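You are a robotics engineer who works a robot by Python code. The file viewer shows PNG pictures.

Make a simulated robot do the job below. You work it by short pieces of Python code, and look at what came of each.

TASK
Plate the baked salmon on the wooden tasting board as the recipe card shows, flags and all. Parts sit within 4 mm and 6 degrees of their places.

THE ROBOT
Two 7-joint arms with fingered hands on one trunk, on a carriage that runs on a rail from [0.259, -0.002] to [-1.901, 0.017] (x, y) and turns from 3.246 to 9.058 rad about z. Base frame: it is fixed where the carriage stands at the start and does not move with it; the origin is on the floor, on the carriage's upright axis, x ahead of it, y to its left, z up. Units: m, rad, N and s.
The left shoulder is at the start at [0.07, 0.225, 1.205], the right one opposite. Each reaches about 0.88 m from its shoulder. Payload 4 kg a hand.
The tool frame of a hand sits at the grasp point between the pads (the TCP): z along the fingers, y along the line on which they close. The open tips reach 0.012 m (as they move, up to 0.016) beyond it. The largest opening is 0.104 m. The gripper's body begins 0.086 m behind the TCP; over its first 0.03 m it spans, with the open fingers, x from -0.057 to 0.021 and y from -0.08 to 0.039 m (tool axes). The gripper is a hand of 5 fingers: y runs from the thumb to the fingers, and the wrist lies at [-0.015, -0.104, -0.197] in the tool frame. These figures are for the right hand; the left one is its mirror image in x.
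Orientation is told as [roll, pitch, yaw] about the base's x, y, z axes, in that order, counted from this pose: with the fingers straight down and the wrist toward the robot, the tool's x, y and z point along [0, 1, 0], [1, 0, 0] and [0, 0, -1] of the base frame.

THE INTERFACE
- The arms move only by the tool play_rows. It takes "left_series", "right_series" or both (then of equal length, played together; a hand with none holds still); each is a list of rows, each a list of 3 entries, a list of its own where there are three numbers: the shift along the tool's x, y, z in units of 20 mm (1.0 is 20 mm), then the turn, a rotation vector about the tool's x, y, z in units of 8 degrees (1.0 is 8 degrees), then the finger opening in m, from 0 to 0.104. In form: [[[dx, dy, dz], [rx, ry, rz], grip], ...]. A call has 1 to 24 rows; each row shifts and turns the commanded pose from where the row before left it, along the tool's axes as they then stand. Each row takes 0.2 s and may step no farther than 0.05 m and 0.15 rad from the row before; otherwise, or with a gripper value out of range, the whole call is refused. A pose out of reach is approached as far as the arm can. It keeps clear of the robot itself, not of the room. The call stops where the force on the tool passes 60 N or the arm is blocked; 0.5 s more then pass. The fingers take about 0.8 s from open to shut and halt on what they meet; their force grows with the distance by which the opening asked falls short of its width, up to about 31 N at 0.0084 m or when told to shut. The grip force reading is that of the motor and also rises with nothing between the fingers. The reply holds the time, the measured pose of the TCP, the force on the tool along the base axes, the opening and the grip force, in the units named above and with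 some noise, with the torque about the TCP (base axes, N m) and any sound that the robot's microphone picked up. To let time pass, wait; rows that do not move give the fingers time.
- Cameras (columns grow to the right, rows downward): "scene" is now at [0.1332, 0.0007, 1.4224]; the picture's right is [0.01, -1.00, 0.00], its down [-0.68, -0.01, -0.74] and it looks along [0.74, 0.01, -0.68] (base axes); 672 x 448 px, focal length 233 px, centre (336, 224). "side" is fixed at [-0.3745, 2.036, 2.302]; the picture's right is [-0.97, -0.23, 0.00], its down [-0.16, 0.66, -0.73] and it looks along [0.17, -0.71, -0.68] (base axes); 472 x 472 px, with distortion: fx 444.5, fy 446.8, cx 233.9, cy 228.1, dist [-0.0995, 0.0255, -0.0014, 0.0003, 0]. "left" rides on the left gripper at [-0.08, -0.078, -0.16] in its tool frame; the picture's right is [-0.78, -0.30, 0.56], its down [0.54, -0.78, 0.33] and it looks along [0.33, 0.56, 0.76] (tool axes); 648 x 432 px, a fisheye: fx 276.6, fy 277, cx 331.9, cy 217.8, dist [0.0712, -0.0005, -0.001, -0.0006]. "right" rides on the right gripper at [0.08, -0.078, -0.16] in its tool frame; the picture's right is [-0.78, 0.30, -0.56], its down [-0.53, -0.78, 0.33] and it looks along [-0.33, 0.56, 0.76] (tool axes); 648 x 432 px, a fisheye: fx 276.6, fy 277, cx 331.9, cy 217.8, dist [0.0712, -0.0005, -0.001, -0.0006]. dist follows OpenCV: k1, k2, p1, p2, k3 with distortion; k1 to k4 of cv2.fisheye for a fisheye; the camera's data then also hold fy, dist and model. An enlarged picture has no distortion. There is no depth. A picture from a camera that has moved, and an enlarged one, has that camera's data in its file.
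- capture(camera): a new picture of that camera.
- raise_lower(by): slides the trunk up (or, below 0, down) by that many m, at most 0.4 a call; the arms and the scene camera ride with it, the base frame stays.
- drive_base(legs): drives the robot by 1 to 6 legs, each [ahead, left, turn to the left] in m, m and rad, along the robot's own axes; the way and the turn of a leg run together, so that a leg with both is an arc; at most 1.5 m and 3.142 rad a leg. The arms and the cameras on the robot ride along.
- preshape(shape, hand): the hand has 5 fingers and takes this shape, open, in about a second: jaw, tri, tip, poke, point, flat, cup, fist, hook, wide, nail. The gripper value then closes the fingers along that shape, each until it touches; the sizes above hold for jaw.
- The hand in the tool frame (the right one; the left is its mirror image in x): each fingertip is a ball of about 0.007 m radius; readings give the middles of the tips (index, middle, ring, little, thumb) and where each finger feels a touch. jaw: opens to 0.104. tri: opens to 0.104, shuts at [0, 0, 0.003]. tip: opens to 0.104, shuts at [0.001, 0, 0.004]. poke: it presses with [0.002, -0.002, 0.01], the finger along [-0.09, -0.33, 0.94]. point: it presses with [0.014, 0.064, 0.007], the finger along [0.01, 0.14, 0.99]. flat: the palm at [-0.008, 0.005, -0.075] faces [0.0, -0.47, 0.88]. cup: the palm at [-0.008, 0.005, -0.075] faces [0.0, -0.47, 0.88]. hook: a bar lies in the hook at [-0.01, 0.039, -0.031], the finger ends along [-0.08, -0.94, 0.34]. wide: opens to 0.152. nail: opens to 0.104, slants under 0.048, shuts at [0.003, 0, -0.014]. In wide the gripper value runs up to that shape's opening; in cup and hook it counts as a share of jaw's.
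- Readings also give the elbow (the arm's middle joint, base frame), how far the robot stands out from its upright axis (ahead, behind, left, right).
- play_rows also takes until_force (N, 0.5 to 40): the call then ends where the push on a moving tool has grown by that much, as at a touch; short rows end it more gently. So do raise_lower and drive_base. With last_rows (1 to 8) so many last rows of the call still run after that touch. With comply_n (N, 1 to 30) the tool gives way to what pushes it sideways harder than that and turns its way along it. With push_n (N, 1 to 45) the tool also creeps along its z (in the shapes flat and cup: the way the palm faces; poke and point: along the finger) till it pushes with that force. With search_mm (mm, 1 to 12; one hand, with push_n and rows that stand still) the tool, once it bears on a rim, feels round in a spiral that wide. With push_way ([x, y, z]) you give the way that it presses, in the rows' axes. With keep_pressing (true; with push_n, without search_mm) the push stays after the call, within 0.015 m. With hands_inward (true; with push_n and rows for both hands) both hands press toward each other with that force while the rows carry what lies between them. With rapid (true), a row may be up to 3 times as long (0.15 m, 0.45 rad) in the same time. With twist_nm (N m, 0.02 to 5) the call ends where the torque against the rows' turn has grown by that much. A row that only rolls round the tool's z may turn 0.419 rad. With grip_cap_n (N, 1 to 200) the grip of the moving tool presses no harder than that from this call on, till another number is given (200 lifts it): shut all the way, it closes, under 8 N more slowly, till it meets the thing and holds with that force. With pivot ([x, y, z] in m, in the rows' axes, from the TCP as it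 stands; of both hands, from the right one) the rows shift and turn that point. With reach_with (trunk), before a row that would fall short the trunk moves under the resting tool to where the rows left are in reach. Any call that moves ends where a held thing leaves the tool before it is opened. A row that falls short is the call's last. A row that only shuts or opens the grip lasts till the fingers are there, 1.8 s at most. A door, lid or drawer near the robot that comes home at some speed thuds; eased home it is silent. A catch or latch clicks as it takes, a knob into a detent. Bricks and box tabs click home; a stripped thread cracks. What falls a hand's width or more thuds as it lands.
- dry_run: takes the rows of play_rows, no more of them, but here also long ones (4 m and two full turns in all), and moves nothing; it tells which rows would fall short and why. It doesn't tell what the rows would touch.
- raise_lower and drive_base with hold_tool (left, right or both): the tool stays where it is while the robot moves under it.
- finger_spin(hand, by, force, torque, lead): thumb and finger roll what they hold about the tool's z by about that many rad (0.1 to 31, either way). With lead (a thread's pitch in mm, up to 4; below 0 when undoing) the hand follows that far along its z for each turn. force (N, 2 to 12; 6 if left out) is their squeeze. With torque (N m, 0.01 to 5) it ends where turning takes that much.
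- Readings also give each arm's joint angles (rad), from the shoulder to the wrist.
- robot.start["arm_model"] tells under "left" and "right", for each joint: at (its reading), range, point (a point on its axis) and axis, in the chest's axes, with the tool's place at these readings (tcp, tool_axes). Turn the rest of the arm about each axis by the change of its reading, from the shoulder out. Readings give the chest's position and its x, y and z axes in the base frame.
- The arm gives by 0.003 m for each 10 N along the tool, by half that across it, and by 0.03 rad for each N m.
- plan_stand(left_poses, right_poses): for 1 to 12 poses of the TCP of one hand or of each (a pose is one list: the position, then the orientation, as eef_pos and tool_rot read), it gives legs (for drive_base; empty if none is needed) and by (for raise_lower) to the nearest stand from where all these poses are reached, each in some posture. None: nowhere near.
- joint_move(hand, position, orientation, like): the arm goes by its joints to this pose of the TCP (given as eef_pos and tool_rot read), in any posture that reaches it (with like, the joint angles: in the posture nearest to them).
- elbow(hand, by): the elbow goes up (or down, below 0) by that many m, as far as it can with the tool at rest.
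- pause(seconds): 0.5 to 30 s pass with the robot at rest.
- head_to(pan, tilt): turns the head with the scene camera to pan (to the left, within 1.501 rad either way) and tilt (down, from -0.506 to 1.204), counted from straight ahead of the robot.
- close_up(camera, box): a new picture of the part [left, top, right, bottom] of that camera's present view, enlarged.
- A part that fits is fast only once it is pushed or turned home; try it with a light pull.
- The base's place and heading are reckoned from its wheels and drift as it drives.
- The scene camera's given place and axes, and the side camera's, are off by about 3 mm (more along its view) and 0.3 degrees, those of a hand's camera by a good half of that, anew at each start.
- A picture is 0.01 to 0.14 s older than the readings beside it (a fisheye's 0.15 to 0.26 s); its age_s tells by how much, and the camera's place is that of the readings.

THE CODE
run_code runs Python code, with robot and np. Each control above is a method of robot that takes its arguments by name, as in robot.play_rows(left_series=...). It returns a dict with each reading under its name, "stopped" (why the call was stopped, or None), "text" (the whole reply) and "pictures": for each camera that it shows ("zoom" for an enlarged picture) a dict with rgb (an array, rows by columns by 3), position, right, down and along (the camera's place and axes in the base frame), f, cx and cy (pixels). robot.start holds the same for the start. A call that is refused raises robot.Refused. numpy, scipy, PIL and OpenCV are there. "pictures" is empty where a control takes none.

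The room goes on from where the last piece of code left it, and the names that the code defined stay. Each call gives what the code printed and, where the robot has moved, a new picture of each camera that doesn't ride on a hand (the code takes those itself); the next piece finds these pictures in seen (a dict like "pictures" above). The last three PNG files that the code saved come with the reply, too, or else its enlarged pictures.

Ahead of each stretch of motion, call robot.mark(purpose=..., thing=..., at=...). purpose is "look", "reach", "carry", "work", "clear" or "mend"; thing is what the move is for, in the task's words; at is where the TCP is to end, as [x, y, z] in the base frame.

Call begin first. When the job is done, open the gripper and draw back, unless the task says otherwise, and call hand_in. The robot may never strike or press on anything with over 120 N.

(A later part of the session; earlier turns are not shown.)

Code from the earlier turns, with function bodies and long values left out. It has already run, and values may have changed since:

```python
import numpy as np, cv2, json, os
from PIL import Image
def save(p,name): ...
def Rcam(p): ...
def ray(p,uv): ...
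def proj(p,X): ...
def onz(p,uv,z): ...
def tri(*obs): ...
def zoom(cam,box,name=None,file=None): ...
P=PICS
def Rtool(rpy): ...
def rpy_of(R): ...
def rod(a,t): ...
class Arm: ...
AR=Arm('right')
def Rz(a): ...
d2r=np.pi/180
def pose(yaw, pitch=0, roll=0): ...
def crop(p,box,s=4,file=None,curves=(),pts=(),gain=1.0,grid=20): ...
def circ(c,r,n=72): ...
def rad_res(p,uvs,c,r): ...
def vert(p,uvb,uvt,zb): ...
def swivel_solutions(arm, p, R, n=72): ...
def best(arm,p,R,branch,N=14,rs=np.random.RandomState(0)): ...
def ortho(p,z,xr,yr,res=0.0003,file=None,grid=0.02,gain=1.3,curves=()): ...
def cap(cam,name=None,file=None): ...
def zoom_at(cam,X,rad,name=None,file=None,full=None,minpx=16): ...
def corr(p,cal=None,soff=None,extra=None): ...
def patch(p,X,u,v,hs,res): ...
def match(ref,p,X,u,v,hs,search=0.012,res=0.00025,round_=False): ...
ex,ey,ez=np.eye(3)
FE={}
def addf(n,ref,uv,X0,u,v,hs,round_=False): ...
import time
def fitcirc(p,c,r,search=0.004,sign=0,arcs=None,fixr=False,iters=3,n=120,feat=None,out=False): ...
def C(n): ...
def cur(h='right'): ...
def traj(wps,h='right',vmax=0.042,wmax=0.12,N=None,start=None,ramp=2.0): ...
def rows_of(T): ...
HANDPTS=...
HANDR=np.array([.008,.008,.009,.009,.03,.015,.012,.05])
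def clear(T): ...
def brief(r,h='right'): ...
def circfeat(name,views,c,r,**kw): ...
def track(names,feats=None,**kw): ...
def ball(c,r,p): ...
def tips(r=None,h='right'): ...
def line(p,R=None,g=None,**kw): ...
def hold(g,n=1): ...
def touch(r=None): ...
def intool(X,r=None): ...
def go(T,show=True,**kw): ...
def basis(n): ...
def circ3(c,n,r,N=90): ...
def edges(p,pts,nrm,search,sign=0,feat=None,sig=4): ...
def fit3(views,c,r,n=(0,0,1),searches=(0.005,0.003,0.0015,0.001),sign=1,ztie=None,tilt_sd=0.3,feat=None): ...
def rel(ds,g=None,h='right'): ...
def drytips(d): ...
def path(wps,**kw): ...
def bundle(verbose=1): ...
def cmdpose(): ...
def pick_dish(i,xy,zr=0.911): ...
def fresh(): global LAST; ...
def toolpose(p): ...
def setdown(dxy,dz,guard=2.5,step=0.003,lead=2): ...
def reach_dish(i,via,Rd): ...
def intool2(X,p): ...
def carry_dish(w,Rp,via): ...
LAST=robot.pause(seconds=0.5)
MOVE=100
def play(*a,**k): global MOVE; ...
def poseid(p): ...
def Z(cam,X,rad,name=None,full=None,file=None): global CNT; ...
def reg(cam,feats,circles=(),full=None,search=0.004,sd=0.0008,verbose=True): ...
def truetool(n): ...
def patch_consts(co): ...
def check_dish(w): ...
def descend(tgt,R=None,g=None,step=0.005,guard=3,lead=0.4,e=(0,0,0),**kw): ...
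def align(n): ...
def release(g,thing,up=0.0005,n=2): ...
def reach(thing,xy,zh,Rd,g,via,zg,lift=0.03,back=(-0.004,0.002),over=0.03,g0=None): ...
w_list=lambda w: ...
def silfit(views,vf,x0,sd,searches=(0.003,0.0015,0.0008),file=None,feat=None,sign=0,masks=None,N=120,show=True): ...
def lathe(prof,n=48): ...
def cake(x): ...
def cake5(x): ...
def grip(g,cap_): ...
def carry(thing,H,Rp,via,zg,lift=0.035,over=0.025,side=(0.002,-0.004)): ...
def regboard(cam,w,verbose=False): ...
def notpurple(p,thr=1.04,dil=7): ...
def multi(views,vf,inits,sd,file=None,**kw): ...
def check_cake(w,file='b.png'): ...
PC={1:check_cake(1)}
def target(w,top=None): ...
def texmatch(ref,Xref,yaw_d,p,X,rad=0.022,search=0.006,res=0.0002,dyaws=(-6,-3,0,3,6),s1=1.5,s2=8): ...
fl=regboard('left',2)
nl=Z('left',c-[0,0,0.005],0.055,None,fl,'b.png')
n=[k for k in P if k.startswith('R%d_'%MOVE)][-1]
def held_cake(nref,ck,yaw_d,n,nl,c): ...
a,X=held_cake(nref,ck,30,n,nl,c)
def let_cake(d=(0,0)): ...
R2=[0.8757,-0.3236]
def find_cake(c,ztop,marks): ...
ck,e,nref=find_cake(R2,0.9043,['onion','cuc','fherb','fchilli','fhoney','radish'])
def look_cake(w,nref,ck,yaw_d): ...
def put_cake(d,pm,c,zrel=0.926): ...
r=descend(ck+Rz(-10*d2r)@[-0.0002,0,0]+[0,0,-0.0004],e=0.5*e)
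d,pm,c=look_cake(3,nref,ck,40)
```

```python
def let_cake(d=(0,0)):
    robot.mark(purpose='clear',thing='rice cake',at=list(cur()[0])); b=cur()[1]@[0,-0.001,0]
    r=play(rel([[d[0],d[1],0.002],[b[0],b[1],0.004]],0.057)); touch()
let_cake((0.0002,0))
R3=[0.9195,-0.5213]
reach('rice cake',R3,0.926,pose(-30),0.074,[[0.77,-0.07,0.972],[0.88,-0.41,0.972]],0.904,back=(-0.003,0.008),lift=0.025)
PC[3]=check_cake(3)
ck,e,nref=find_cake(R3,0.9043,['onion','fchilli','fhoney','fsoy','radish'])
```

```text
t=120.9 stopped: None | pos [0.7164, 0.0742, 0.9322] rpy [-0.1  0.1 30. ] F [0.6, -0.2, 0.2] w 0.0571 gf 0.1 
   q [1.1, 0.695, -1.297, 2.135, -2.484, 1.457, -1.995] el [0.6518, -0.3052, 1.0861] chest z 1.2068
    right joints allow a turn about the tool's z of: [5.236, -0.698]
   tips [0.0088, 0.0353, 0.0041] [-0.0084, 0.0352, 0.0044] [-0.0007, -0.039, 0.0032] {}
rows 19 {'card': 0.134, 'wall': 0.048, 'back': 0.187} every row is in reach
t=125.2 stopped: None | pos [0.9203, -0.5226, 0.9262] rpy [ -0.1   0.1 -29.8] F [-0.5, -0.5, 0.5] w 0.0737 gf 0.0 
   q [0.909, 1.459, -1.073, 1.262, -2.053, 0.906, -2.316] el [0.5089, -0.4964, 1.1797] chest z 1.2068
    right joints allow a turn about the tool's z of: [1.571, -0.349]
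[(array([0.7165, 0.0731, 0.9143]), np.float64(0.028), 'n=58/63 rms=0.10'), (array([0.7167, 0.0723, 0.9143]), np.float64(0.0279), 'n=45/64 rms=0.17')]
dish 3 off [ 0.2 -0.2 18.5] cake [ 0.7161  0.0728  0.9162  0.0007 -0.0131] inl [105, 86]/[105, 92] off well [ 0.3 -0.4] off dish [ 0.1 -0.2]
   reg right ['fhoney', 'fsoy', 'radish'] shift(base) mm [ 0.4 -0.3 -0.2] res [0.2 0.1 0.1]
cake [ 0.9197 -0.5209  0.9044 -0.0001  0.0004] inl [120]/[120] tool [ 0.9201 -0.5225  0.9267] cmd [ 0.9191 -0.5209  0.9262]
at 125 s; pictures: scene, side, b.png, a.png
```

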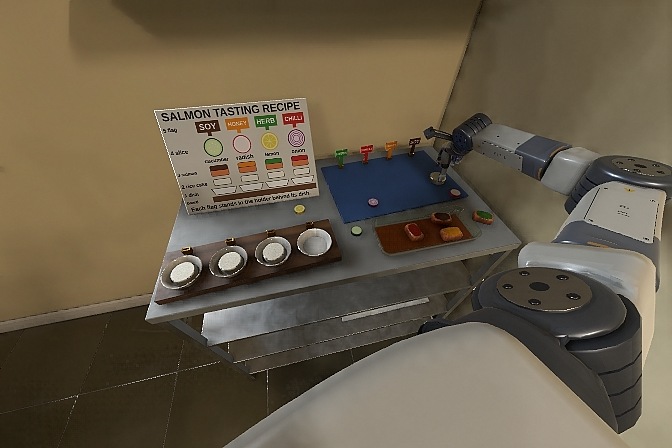

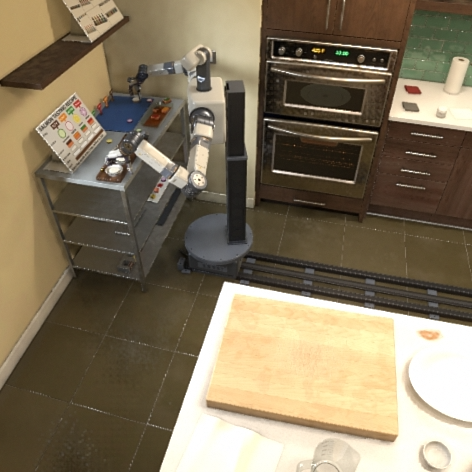

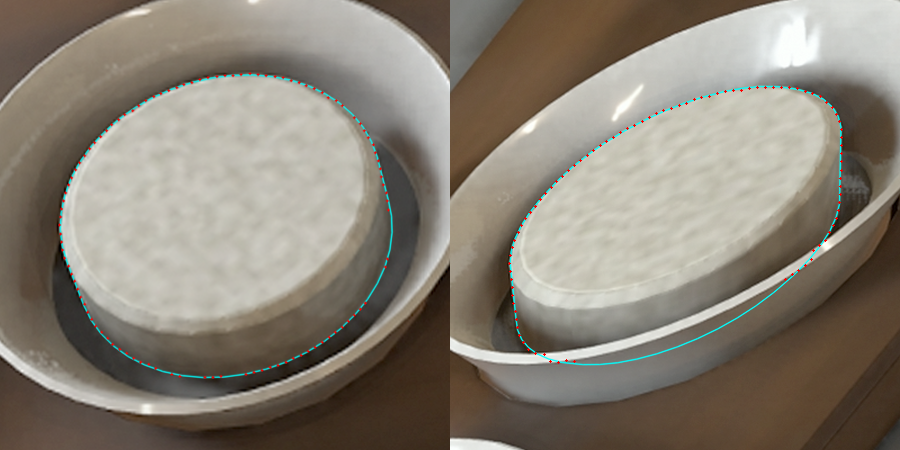

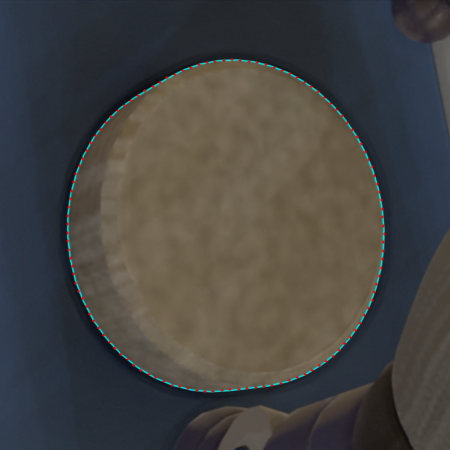

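```python
fs=reg('scene',['h3','h4','lemon','cuc','onion','radish','fherb','fchilli'])
SAL0={'chilli':[0.704,-0.325],'soy':[0.735,-0.431],'honey':[0.676,-0.429],'herb':[0.713,-0.559]}
SP={k:Z('scene',[*v,0.9],0.05,None,fs) for k,v in SAL0.items()}; STRAY=Z('scene',[0.70,-0.39,0.9],0.15,None,fs)
r=descend(ck+Rz(-30*d2r)@[-0.0008,0,0]+[0,0,-0.0004],e=0.5*e); assert not r['stopped']
grip(0.04,6)
carry('rice cake',[*(target(4)+[0.0008,0.0003]),0.942],pose(20),[[0.80,-0.23,0.968]],0.9255,lift=0.04,over=0.018,side=(0.004,-0.01))
d,pm,c=look_cake(4,nref,ck,50)
put_cake(d,pm,c)
d,pm,c=look_cake(4,nref,ck,50)
```

```text
reg scene ['h3', 'h4', 'lemon', 'cuc', 'onion', 'radish', 'fherb', 'fchilli'] shift(base) mm [-0.4 -0.1 -0. ] res [0.1 0.  0.  0.1 0.  0.1 0.2 0.1]
t=127.1 stopped: None | pos [0.9185, -0.5207, 0.9031] rpy [ -0.2   0.1 -29.8] F [0.2, 0.2, 0.0] w 0.0737 gf 0.0 
   q [0.873, 1.443, -1.093, 1.251, -2.07, 0.859, -2.283] el [0.5067, -0.495, 1.1749] chest z 1.2068
    right joints allow a turn about the tool's z of: [1.571, -0.349]
   read-target mm [-0.5 -0.2 -0.9]
t=128.5 stopped: None | pos [0.9188, -0.5204, 0.9036] rpy [ -0.2   0.1 -29.8] F [0.8, -0.4, 1.0] w 0.047 gf 6.4 
   q [0.874, 1.443, -1.093, 1.251, -2.07, 0.859, -2.283] el [0.5101, -0.4968, 1.1752] chest z 1.2068
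    right_mean force: [-0.04, 0.16, 0.15] / right_touch: [[0.0083, 0.0249, 0.0046], [-0.007, 0.0246, 0.0049], -, -, [0.001, -0.0265, 0.0045]] / right joints allow a turn about the tool's z of: [1.571, -0.349]
   tips [0.0089, 0.0298, 0.0036] [-0.0093, 0.0293, 0.0046] [0.0, -0.0326, 0.0026] {'right_touch': [[0.0083, 0.0249, 0.0046], [-0.007, 0.0246, 0.0049], None, None, [0.001, -0.0265, 0.0045]]}
rows 17 {'card': 0.165, 'wall': 0.05, 'back': 0.196} every row is in reach
t=132.4 stopped: None | pos [0.7194, -0.036, 0.9416] rpy [ 0.1 -0.3 20.1] F [0.7, -0.6, -0.3] w 0.045 gf 6.1 
   q [1.045, 1.021, -1.23, 2.325, -2.454, 1.435, -1.916] el [0.6039, -0.4067, 1.1139] chest z 1.2047
    right_touch: [[0.0089, 0.0251, 0.0046], [-0.007, 0.0226, 0.0045], -, -, [0.001, -0.0266, 0.004]] / right joints allow a turn about the tool's z of: [5.236, -0.698]
   tips [0.0089, 0.0298, 0.0036] [-0.0081, 0.0281, 0.0042] [0.0011, -0.033, 0.0032] {'right_touch': [[0.0089, 0.0251, 0.0046], [-0.007, 0.0226, 0.0045], None, None, [0.001, -0.0266, 0.004]]}
    pd3 n=120/120 rms=0.34 [0.8 0.5]
   reg right ['h3', 'pd3'] shift(base) mm [-0.5 -0.4 -0.4] res [0.1 0.1]
    (0.6673531532287598, array([ 0.7157, -0.0321,  0.9428]), 0) (0.11865352094173431, array([ 0.7247, -0.0413,  0.9428]), -6)
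    cake top [ 0.715  -0.03    0.9491] [2.7795 2.7795]
tool [ 0.7197 -0.0363  0.9418] cmd [ 0.7217 -0.0364  0.9421] trim [ 5.5861 -6.6691]
Traceback (most recent call last):
  File "code62", line 8, in <module>
    d,pm,c=look_cake(4,nref,ck,50)
           ~~~~~~~~~^^^^^^^^^^^^^^
  File "code60", line 4, in look_cake
    a,X=held_cake(nref,ck,yaw_d,n,nl,pm); d=target(w)-X[:2]; print('tool',pm,'cmd',c,'trim',d*1000); assert a[0]>0.3 and abs(X[2]-pm[2])<0.004 and np.linalg.norm(d)<0.005
                                                                                                            ^^^^^^^^^^^^^^^^^^^^^^^^^^^^^^^^^^^^^^^^^^^^^^^^^^^^^^^^^^^^^^
AssertionError
at 132 s; pictures: scene, side, a.png, b.png
```

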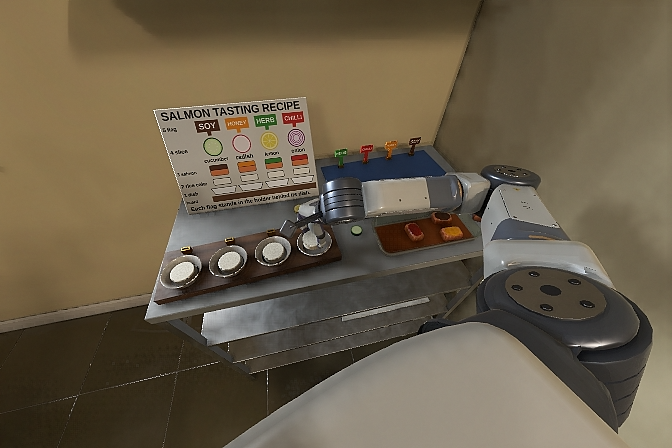

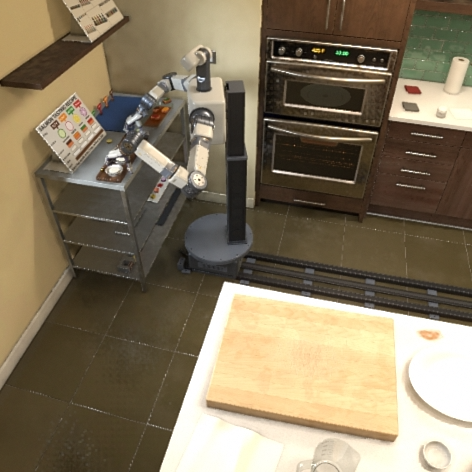

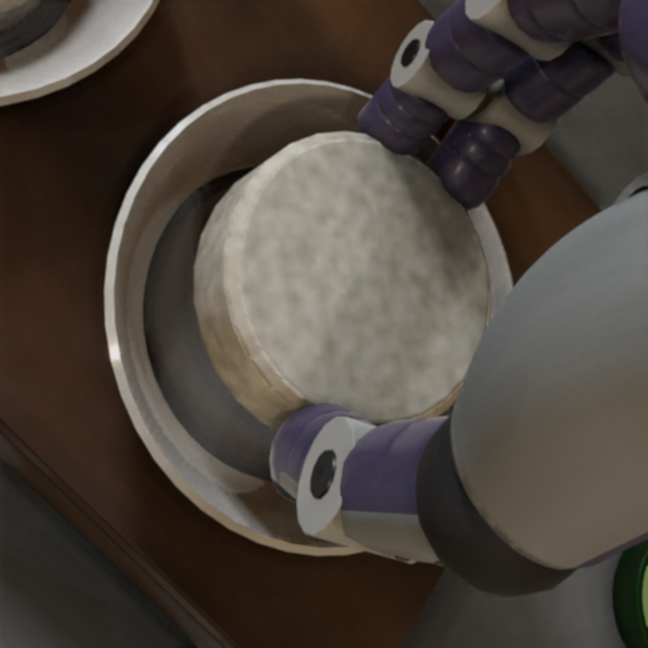

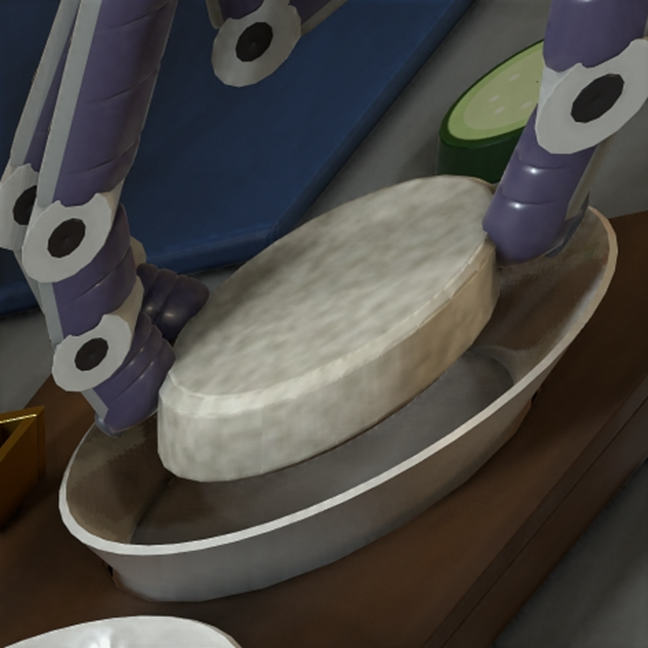

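```python
def lastpic(c): return [k for k in P if k.startswith('%s%d_'%(c,MOVE))][-1]
n=lastpic('R'); nl=lastpic('L'); pm=truetool(n)[0]; c=cmdpose()[0]
a,X=held_cake(nref,ck,50,n,nl,np.array([0.7157,-0.0321,0.942]))
x,inf=silfit([C(n),C(nl)],cake5,np.r_[0.7157,-0.0321,0.9428,0,0],[.003,.003,.002,.1,.1],searches=(0.003,0.0015,0.0006),masks=[notpurple(C(n)),notpurple(C(nl))],file='a.png'); print(x,inf,truetool(n)[1].T@(x[:3]-pm))
print(fitcirc(C(n),FE['pd4']['X'],.046,0.004,sign=1,arcs=[(60,200)],fixr=True),fitcirc(C(nl),FE['pd4']['X'],.046,0.004,sign=1,arcs=[(70,220)],fixr=True),FE['pd4']['X'])
```

```text
(0.6591054797172546, array([ 0.7155, -0.0321,  0.943 ]), 0) (0.6825584769248962, array([ 0.7139, -0.0265,  0.943 ]), 0)
    cake top [ 0.7181 -0.0333  0.9386] [0.0663 0.0663]
[ 0.7185 -0.0333  0.9382  0.0088  0.0397] inl [71, 90]/[74, 91] [ 0.0032 -0.0001  0.0037]
(array([ 0.7203, -0.0363,  0.9188]), 0.046, 'n=46/46 rms=0.06') (array([ 0.7198, -0.036 ,  0.9188]), 0.046, 'n=50/50 rms=0.08') [ 0.7202 -0.0364  0.9188]
at 132 s; pictures: scene, side, a.png
```

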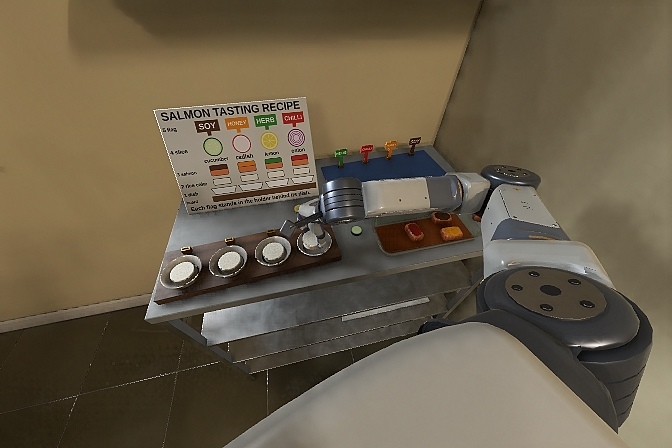

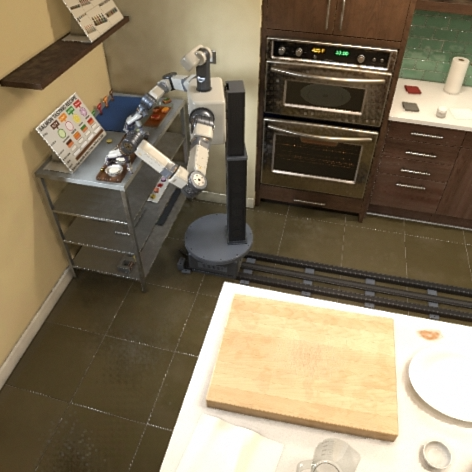

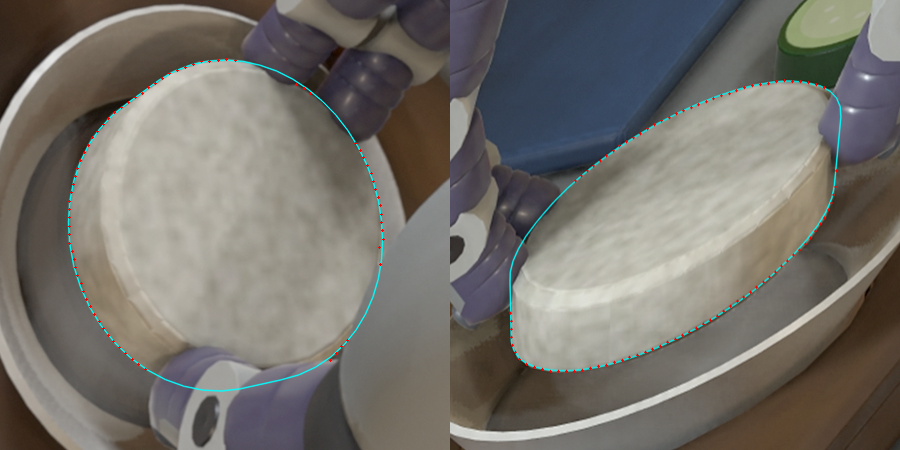

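```python
d=target(4)-np.array([0.7184,-0.0334]); print(d)
put_cake(d-0.2*(pm-c)[:2],pm,c,zrel=0.9265)
fr=regboard('right',4); fl=regboard('left',4); c=cmdpose()[0]; n=Z('right',c-[0,0,0.01],0.06,None,fr,'a.png'); nl=Z('left',c-[0,0,0.005],0.05,None,fl,'b.png'); pm=truetool(n)[0]
a,X=held_cake(nref,ck,50,n,nl,np.r_[target(4),pm[2]-0.005]); print(pm,c,'trim',(target(4)-X[:2])*1000)
```

```text
[ 0.0022 -0.0033]
t=133.7 stopped: None | pos [0.7242, -0.0383, 0.9279] rpy [-0.1 -0.3 20. ] F [-0.8, -0.4, -0.2] w 0.045 gf 5.8 
   q [1.018, 1.03, -1.246, 2.304, -2.485, 1.395, -1.92] el [0.5997, -0.4085, 1.1087] chest z 1.2047
    right_touch: [[0.0077, 0.0248, 0.0052], [-0.0074, 0.023, 0.005], -, -, [0.0008, -0.0263, 0.0034]] / right joints allow a turn about the tool's z of: [5.236, -0.698]
   tips [0.0089, 0.0298, 0.0036] [-0.0081, 0.0281, 0.0042] [0.0, -0.0327, 0.0023] {'right_touch': [[0.0077, 0.0248, 0.0052], [-0.0074, 0.023, 0.005], None, None, [0.0008, -0.0263, 0.0034]]}
    (0.7555005550384521, array([ 0.7226, -0.0367,  0.9245]), 0) (0.6648812294006348, array([ 0.7236, -0.0395,  0.9245]), 0)
    cake top [ 0.7214 -0.0361  0.9268] [0.1299 0.1299]
[ 0.7235 -0.0393  0.9285] [ 0.7232 -0.0398  0.927 ] trim [-0.7653 -0.6446]
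at 134 s; pictures: scene, side, a.png, b.png
```

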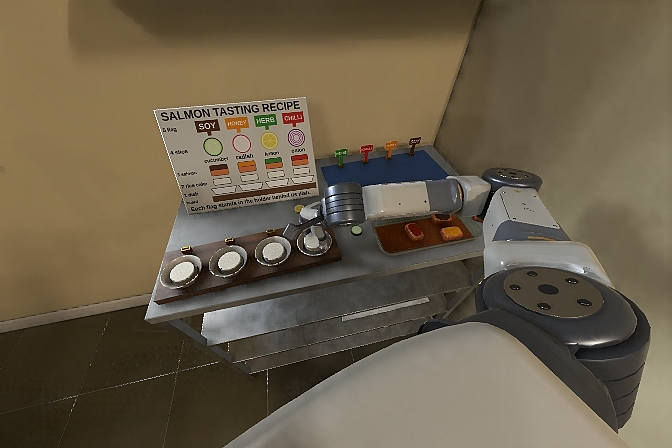

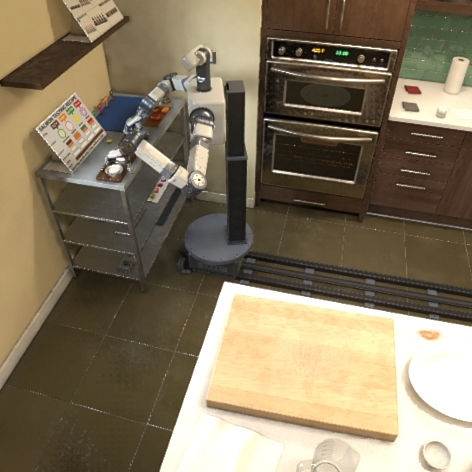

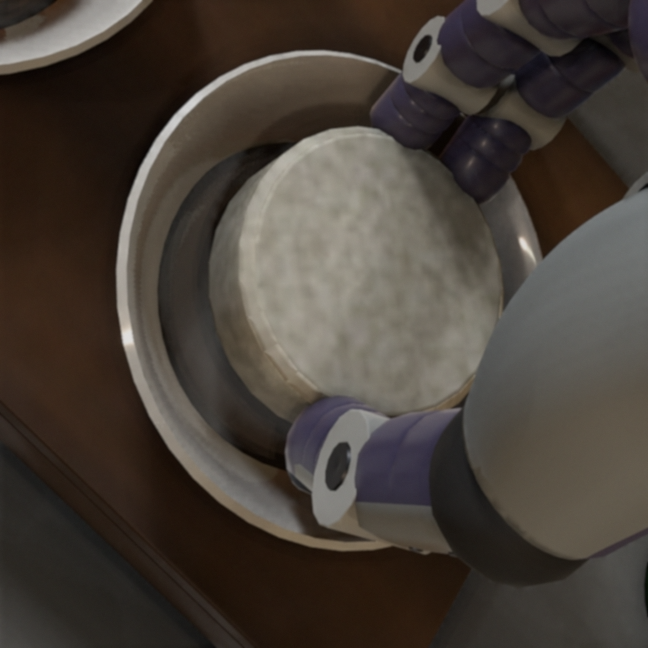

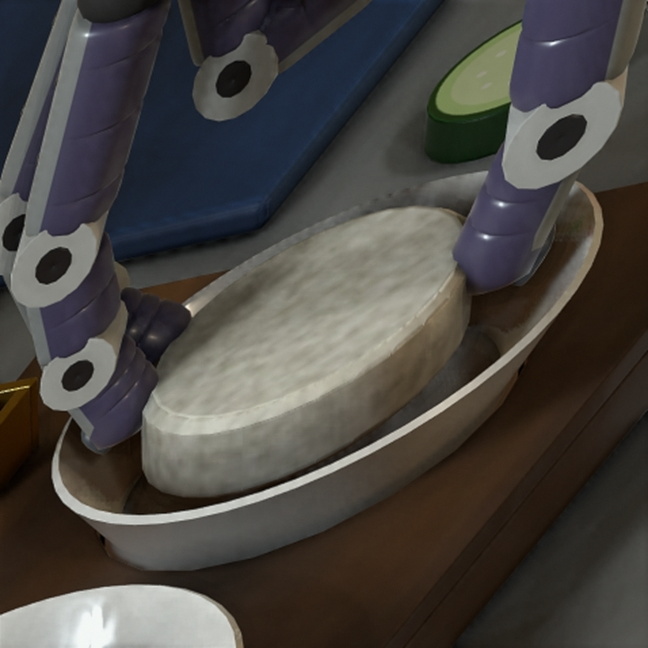

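```python
let_cake((-0.0006,-0.0005))
ims=[crop(C(SP[k]),(112,0,560,448),1.2,grid=0,gain=1.5) for k in SP]; Image.fromarray(np.vstack([np.hstack(ims[:2]),np.hstack(ims[2:])])).save('a.png')
crop(C(STRAY),(0,0,672,448),1.8,'b.png',gain=1.5,grid=40)
```

```text
t=134.5 stopped: None | pos [0.7225, -0.0384, 0.9333] rpy [ 0.1 -0.3 20.1] F [-0.1, -0.4, 1.1] w 0.0574 gf 0.1 
   q [1.026, 1.037, -1.237, 2.316, -2.471, 1.405, -1.922] el [0.6001, -0.4116, 1.1136] chest z 1.2047
    right joints allow a turn about the tool's z of: [5.236, -0.698]
   tips [0.0088, 0.0358, 0.0045] [-0.008, 0.0351, 0.0042] [0.0001, -0.0377, 0.0036] {}
at 135 s; pictures: scene, side, a.png, b.png
```

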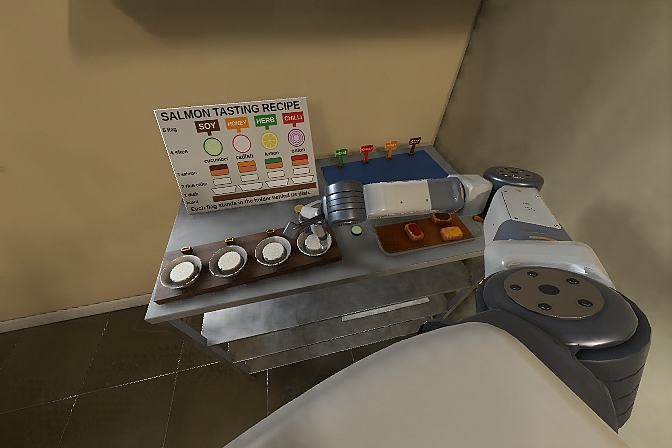

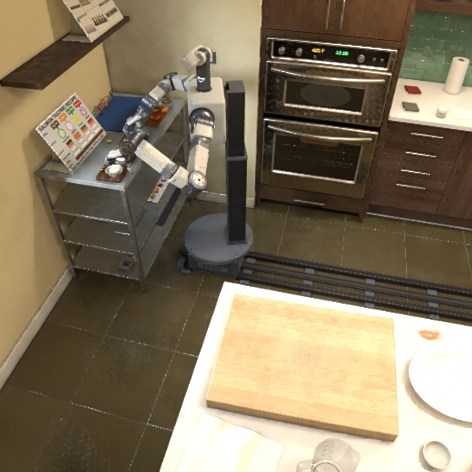

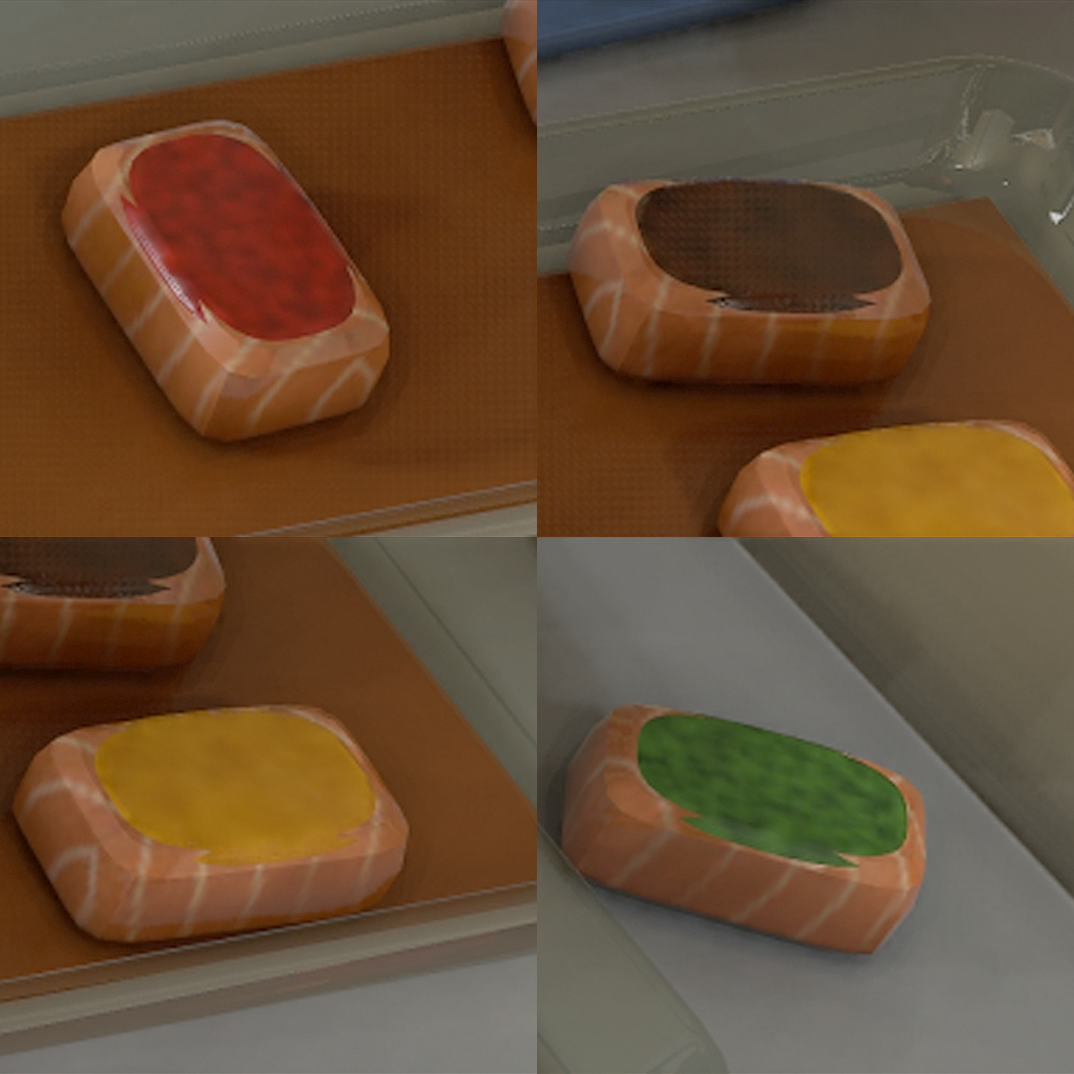

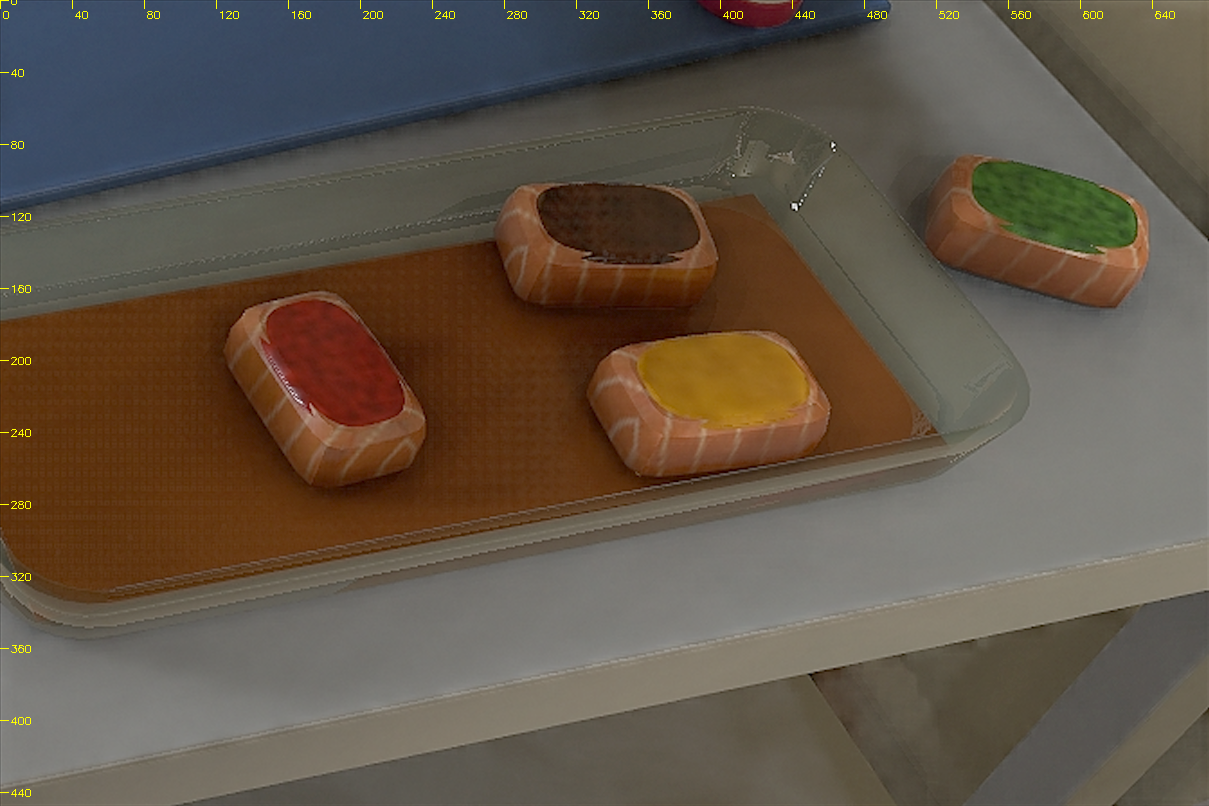

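```python
def salmon_shape(a,b,H,pw,ins,bev,n=48):
    t=np.linspace(0,2*np.pi,n,endpoint=False); cx=np.sign(np.cos(t))*np.abs(np.cos(t))**(2/pw); cy=np.sign(np.sin(t))*np.abs(np.sin(t))**(2/pw)
    return np.vstack([np.c_[(b-i)*cx,(a-i)*cy,np.full(n,z)] for i,z in [(0.001,-H),(0,-H+0.0015),(0,-bev),(ins,0)]])
def sal10(x): return salmon_shape(*x[4:10])@Rz(x[3]).T+x[:3]
orange=lambda im: np.stack([np.log(im[...,0]+15),np.log(im[...,1]+15),1.5*np.log(im[...,2]+15)],-1)
SAL={}
for k,yaw,vs,zt,g0 in [('chilli',92,['S_t','R1sal','R0parts'],0.905,(330,)),('herb',-38,['S_t','S1t2'],0.901,()),('honey',-5,['S_t','R0parts','R0hand'],0.905,()),('soy',-15,['S_t','R1sal'],0.905,())]:
    uv={'chilli':(186,201),'herb':(586,114),'honey':(401,210),'soy':(344,121)}[k]; c0=onz(C(STRAY),uv,zt)
    x,inf=silfit([C(SP[k])]+[C(v) for v in vs],sal10,np.r_[c0,yaw*d2r,.026,.017,.021,6,.003,.004],[.004,.004,.004,.1,.002,.002,.003,2,.001,.001],searches=(0.003,0.002,0.001,0.0007),feat=orange,file='s_%s.png'%k)
    SAL[k]=x; print(k,x[:3],round(x[3]/d2r,1),x[4:],inf)
ims=[np.asarray(Image.open('s_%s.png'%k)) for k in SAL]; Image.fromarray(np.vstack([np.pad(i,((0,0),(0,1800-i.shape[1]),(0,0))) for i in ims])).resize((1350,1350)).save('a.png')
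for k in SAL: os.remove('s_%s.png'%k)
```

```text
code66:3: RuntimeWarning: divide by zero encountered in power
  t=np.linspace(0,2*np.pi,n,endpoint=False); cx=np.sign(np.cos(t))*np.abs(np.cos(t))**(2/pw); cy=np.sign(np.sin(t))*np.abs(np.sin(t))**(2/pw)
code66:3: RuntimeWarning: invalid value encountered in multiply
  t=np.linspace(0,2*np.pi,n,endpoint=False); cx=np.sign(np.cos(t))*np.abs(np.cos(t))**(2/pw); cy=np.sign(np.sin(t))*np.abs(np.sin(t))**(2/pw)
chilli [ 0.7058 -0.3263  0.907 ] 93.4 [0.028  0.0182 0.0219 5.4737 0.0042 0.0065] inl [98, 88, 112, 49]/[120, 120, 120, 120]
herb [ 0.7197 -0.57    0.8997] -37.0 [0.028  0.0199 0.0227 5.2146 0.0093 0.0124] inl [105, 94, 108]/[119, 119, 119]
honey [ 0.6776 -0.4305  0.9031] -5.1 [0.0283 0.0189 0.0199 4.7712 0.0038 0.0044] inl [83, 73, 82, 70]/[119, 97, 120, 120]
soy [ 0.7375 -0.4321  0.9072] -14.9 [0.0282 0.0185 0.022  5.6497 0.0079 0.01  ] inl [85, 70, 104]/[118, 120, 119]
at 135 s; pictures: a.png
```

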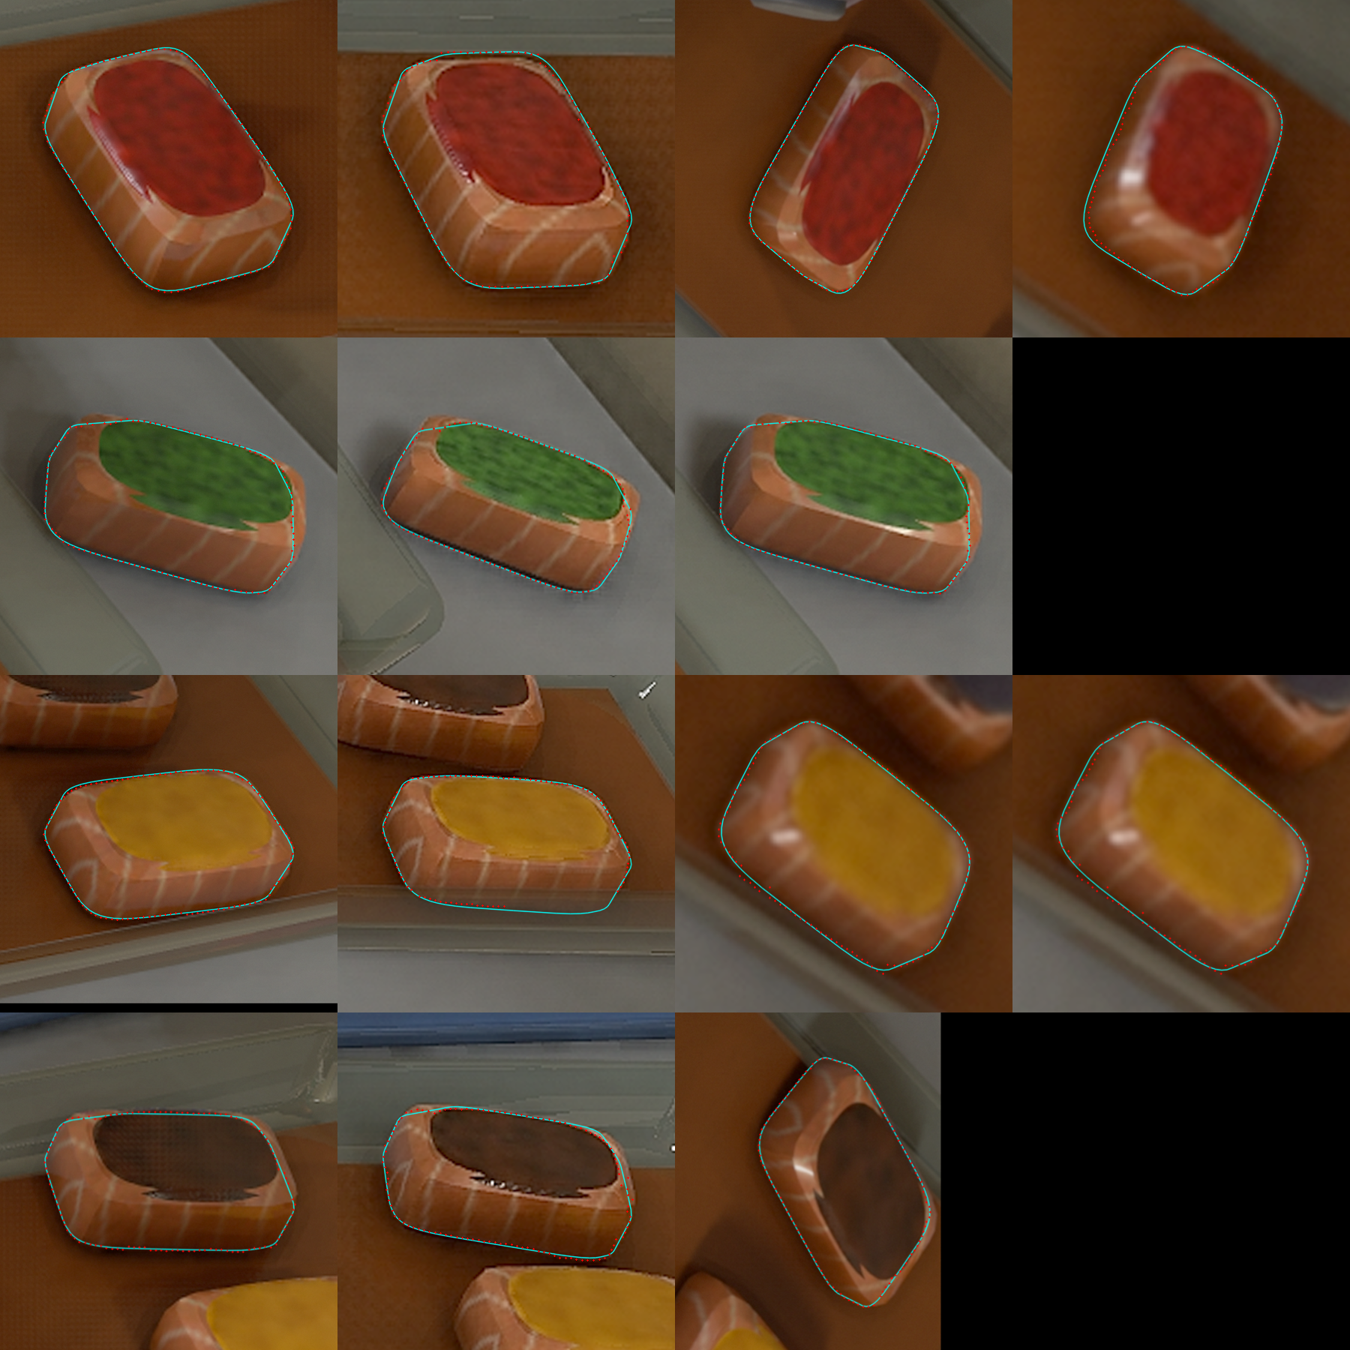

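```python
def xat(p,a,b,z,y=-0.43):
    A=onz(p,a,z); B=onz(p,b,z); t=(y-A[1])/(B[1]-A[1]); return A[0]+t*(B[0]-A[0])
for z in (0.885,0.89,0.895,0.90,0.905,0.91):
    print(z,'far rim %.4f %.4f'%(xat(C(STRAY),(0,136),(410,60),z),xat(C('S_t'),(0,150),(360,151),z)),'near rim inner %.4f %.4f'%(xat(C(STRAY),(60,327),(520,240),z),xat(C('S_t'),(200,299),(430,303),z)),'near 2nd %.4f %.4f'%(xat(C(STRAY),(60,340),(520,251),z),xat(C('S_t'),(200,319),(430,322),z)),'sauce far %.4f %.4f'%(xat(C(STRAY),(0,179),(418,108),z),xat(C('S_t'),(0,193),(370,198),z)))
o1=ortho(C('R1sal'),0.90,(0.62,0.80),(-0.52,-0.28),res=0.0004,gain=1.6); o2=ortho(C(STRAY),0.90,(0.62,0.80),(-0.52,-0.28),res=0.0004,gain=1.6); o3=ortho(C('R0parts'),0.90,(0.62,0.80),(-0.52,-0.28),res=0.0004,gain=1.6);o4=ortho(C('S_t'),0.90,(0.62,0.80),(-0.52,-0.28),res=0.0004,gain=1.6)
Image.fromarray(np.vstack([np.hstack([o1,o2]),np.hstack([o3,o4])])).save('a.png')
CH=np.array(LAST['chest position']); Rb=np.array(LAST['chest axes']).T
def ikc(p,R,q,**kw):
    q,e=AR.ik(Rb.T@(np.array(p)-CH),Rb.T@R,q,**kw); return q,e,Rb@AR.fk(q)[2][3]+CH
q=np.array(LAST['right_joint angles'])
for nm,p_,yw in [('soy',[.7375,-.432,.9],-15),('honey',[.6776,-.43,.9],-5),('herb',[.72,-.57,.895],-37),('ch-87',[.706,-.326,.9],-86.6),('ch3',[.706,-.326,.9],3.4),('ch93',[.706,-.326,.9],93.4),('w4_93',[.72,-.037,.93],92.7),('w4_-87',[.72,-.037,.93],-87.3),('w4_3',[.72,-.037,.93],2.7),('w1_3',[.705,.293,.93],2.7)]:
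    s=nm
    for br in (0,1):
        b=best(AR,Rb.T@(np.array(p_)-CH),Rb.T@pose(yw),br,N=5); s+=' | none' if b is None else ' | m=%.2f %s el %s'%(b[0],np.round(b[1],1),np.round(Rb@AR.fk(b[1])[2][3]+CH,2))
    print(s)
```

```text
0.885 far rim 0.7870 0.7956 near rim inner 0.6580 0.6661 near 2nd 0.6515 0.6513 sauce far 0.7535 0.7528
0.89 far rim 0.7828 0.7895 near rim inner 0.6549 0.6611 near 2nd 0.6485 0.6464 sauce far 0.7495 0.7470
0.895 far rim 0.7787 0.7834 near rim inner 0.6519 0.6561 near 2nd 0.6455 0.6416 sauce far 0.7456 0.7412
0.9 far rim 0.7745 0.7772 near rim inner 0.6488 0.6510 near 2nd 0.6426 0.6367 sauce far 0.7416 0.7354
0.905 far rim 0.7704 0.7711 near rim inner 0.6458 0.6460 near 2nd 0.6396 0.6319 sauce far 0.7377 0.7296
0.91 far rim 0.7662 0.7650 near rim inner 0.6428 0.6410 near 2nd 0.6366 0.6270 sauce far 0.7338 0.7239
soy | m=0.45 [ 0.7  1.9 -1.3  2.1 -2.4  0.6 -1.8] el [ 0.4  -0.52  1.29] | m=0.45 [ 0.7  1.9 -1.3  2.1  0.7 -0.6  1.4] el [ 0.39 -0.52  1.29]
honey | m=0.34 [ 0.9  2.1 -1.6  2.2 -2.4  0.4 -2. ] el [ 0.34 -0.52  1.3 ] | m=0.34 [ 0.7  2.1 -1.5  2.2  0.6 -0.4  1.4] el [ 0.36 -0.51  1.32]
herb | m=0.57 [ 0.7  2.  -1.4  1.8 -2.3  0.5 -1.7] el [ 0.38 -0.52  1.3 ] | m=0.57 [ 0.7  2.  -1.4  1.8  0.9 -0.5  1.4] el [ 0.38 -0.52  1.3 ]
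ch-87 | m=0.11 [ 1.1  1.4 -1.4  2.2 -2.1  1.9 -0.6] el [ 0.52 -0.49  1.17] | m=0.08 [ 0.9  1.4 -1.3  2.2  1.  -1.9  2.6] el [ 0.52 -0.49  1.17]
ch3 | m=0.23 [ 0.6  1.9 -1.3  2.3 -2.5  0.6 -1.8] el [ 0.41 -0.52  1.28] | m=0.23 [ 0.5  1.9 -1.2  2.3  0.6 -0.6  1.4] el [ 0.42 -0.52  1.29]
ch93 | none | m=0.59 [ 1.1  1.7 -1.4  1.8  2.3 -1.1 -1.6] el [ 0.45 -0.52  1.22]
w4_93 | m=0.41 [ 0.7  1.  -0.8  2.  -1.6  1.2  2.6] el [ 0.58 -0.41  1.07] | m=0.54 [ 0.9  1.  -0.9  2.   1.6 -1.1 -0.5] el [ 0.58 -0.42  1.09]
w4_-87 | m=0.24 [ 1.8  0.4 -2.1  1.8 -1.5  1.8 -0. ] el [ 0.69 -0.22  1.27] | none
w4_3 | m=0.21 [ 1.4  0.9 -1.6  2.3 -2.5  1.6 -1.4] el [ 0.64 -0.37  1.16] | m=0.21 [ 1.   0.9 -1.2  2.3  0.6 -1.7  1.5] el [ 0.62 -0.38  1.09]
w1_3 | m=0.26 [ 1.7 -0.1 -1.9  1.4 -2.   1.4 -1.2] el [ 0.65 -0.03  1.23] | m=0.31 [ 1.4 -0.1 -1.6  1.4  0.7 -1.7  1.7] el [ 0.65 -0.04  1.13]
at 135 s; pictures: a.png
```

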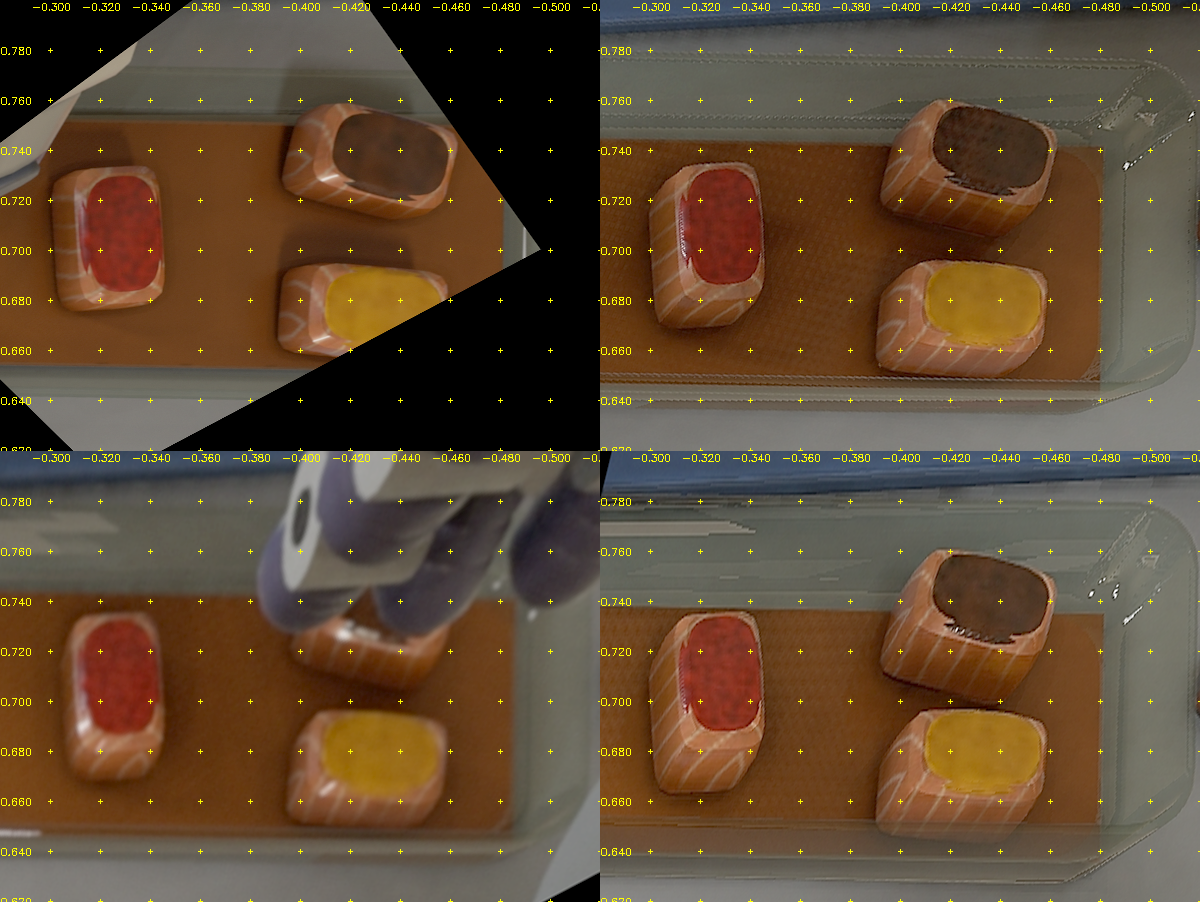

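```python
P['S_wall']['stand']=0
o1,d1=ray(C('S_wall'),(369,244)); o2,d2=ray(C('R0parts'),(559,346)); o3,d3=ray(C('R0parts'),(647,291))
S1f=P['S1']; S1f['stand']=1; S1f['cam']='scene'
for (oa,da),(ob,db) in [((o1,d1),(o2,d2)),((o1,d1),(o3,d3)),(ray(C('S_wall'),(455,45)),(o3,d3))]:
    t=np.linalg.solve(np.c_[da[:2],-db[:2]],(ob-oa)[:2]); print('corner',(oa+t[0]*da)[:2])
P['S_fl']['stand']=0
for uv in [(249,180),(315,394),(332,447)]: print('skirting foot',onz(C('S_fl'),uv,0))
print('table edge',onz(C(STRAY),(548,0),.8797),onz(C(STRAY),(671,133),.8797))
def simjoint(p_a,R_a,p_b,R_b):
    qa,e,_=ikc(p_a,R_a,np.array(LAST['right_joint angles']),center=0.15); qb,e2,_=ikc(p_b,R_b,[1.1,1.7,-1.4,1.7,2.1,-1.0,-1.4],center=0.15); print(np.round(qa,2),np.round(qb,2),round(e,4),round(e2,4))
    dev=0; lo=np.full(3,9.); hi=-lo; u=(np.array(p_b)-p_a); L=np.linalg.norm(u); u/=L; zs=[]
    for s in np.linspace(0,1,41):
        x,R,pts,ax=AR.fk(qa+(qb-qa)*s); x=Rb@x+CH; R=Rb@R; t=np.clip((x-p_a)@u,0,L); dev=max(dev,np.linalg.norm(x-p_a-t*u)); W=x+HANDPTS@R.T
        lo=np.minimum(lo,(W-HANDR[:,None]).min(0)); hi=np.maximum(hi,(W+HANDR[:,None]).max(0)); zs.append(x)
    print('  dev %.3f'%dev,'hand box',lo,hi); print(np.round(np.array(zs)[::5],2).tolist()); return qa,qb
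for a,Ra,b,Rb_ in [([.72,-.06,1.02],pose(25),[.735,-.43,1.0],pose(75)),([.72,-.15,1.02],pose(25,15),[.735,-.43,1.02],pose(60)),([.73,-.2,1.02],pose(20),[.735,-.42,1.02],pose(50))]:
    simjoint(np.array(a),Ra,np.array(b),Rb_)
```

```text
corner [ 1.2416 -0.6906]
corner [ 1.2455 -0.6931]
corner [ 1.2016 -0.6682]
skirting foot [ 0.6046 -0.64    0.    ]
skirting foot [ 0.2829 -0.6343  0.    ]
skirting foot [ 0.2204 -0.6342  0.    ]
table edge [ 0.8198 -0.6271  0.8797] [ 0.7075 -0.6249  0.8797]
[ 1.39  1.16 -1.32  2.36 -2.13  1.38 -2.03] [ 1.23  1.82 -1.36  1.54  2.29 -1.3  -1.38] 0.0 0.0
  dev 0.296 hand box [ 0.5821 -0.5844  0.9493] [1.0001 0.0527 1.2893]
[[0.72, -0.06, 1.02], [0.66, -0.02, 1.03], [0.67, 0.02, 1.12], [0.78, -0.02, 1.2], [0.91, -0.14, 1.22], [0.97, -0.3, 1.16], [0.94, -0.42, 1.06], [0.84, -0.46, 0.99], [0.74, -0.43, 1.0]]
[ 0.87  1.66 -0.99  2.48 -2.43  0.89 -2.03] [ 1.32  1.9  -1.37  1.65  2.21 -1.18 -1.1 ] 0.0273 0.0
  dev 0.262 hand box [ 0.5528 -0.5776  0.9784] [ 0.9549 -0.0804  1.2884]
[[0.74, -0.16, 1.02], [0.71, -0.12, 1.03], [0.73, -0.1, 1.1], [0.81, -0.14, 1.19], [0.89, -0.26, 1.22], [0.92, -0.4, 1.17], [0.88, -0.49, 1.09], [0.81, -0.49, 1.02], [0.74, -0.43, 1.02]]
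[ 0.95  1.65 -0.92  2.36 -1.98  1.08 -2.32] [ 1.32  1.94 -1.38  1.76  2.13 -1.05 -0.88] 0.0 0.0
  dev 0.274 hand box [ 0.5874 -0.5593  0.999 ] [ 0.9455 -0.0825  1.3129]
[[0.73, -0.2, 1.02], [0.7, -0.13, 1.05], [0.73, -0.1, 1.14], [0.8, -0.14, 1.22], [0.88, -0.25, 1.25], [0.91, -0.37, 1.2], [0.89, -0.46, 1.11], [0.82, -0.47, 1.04], [0.74, -0.42, 1.02]]
at 135 s; pictures: none, as the robot has not moved
```

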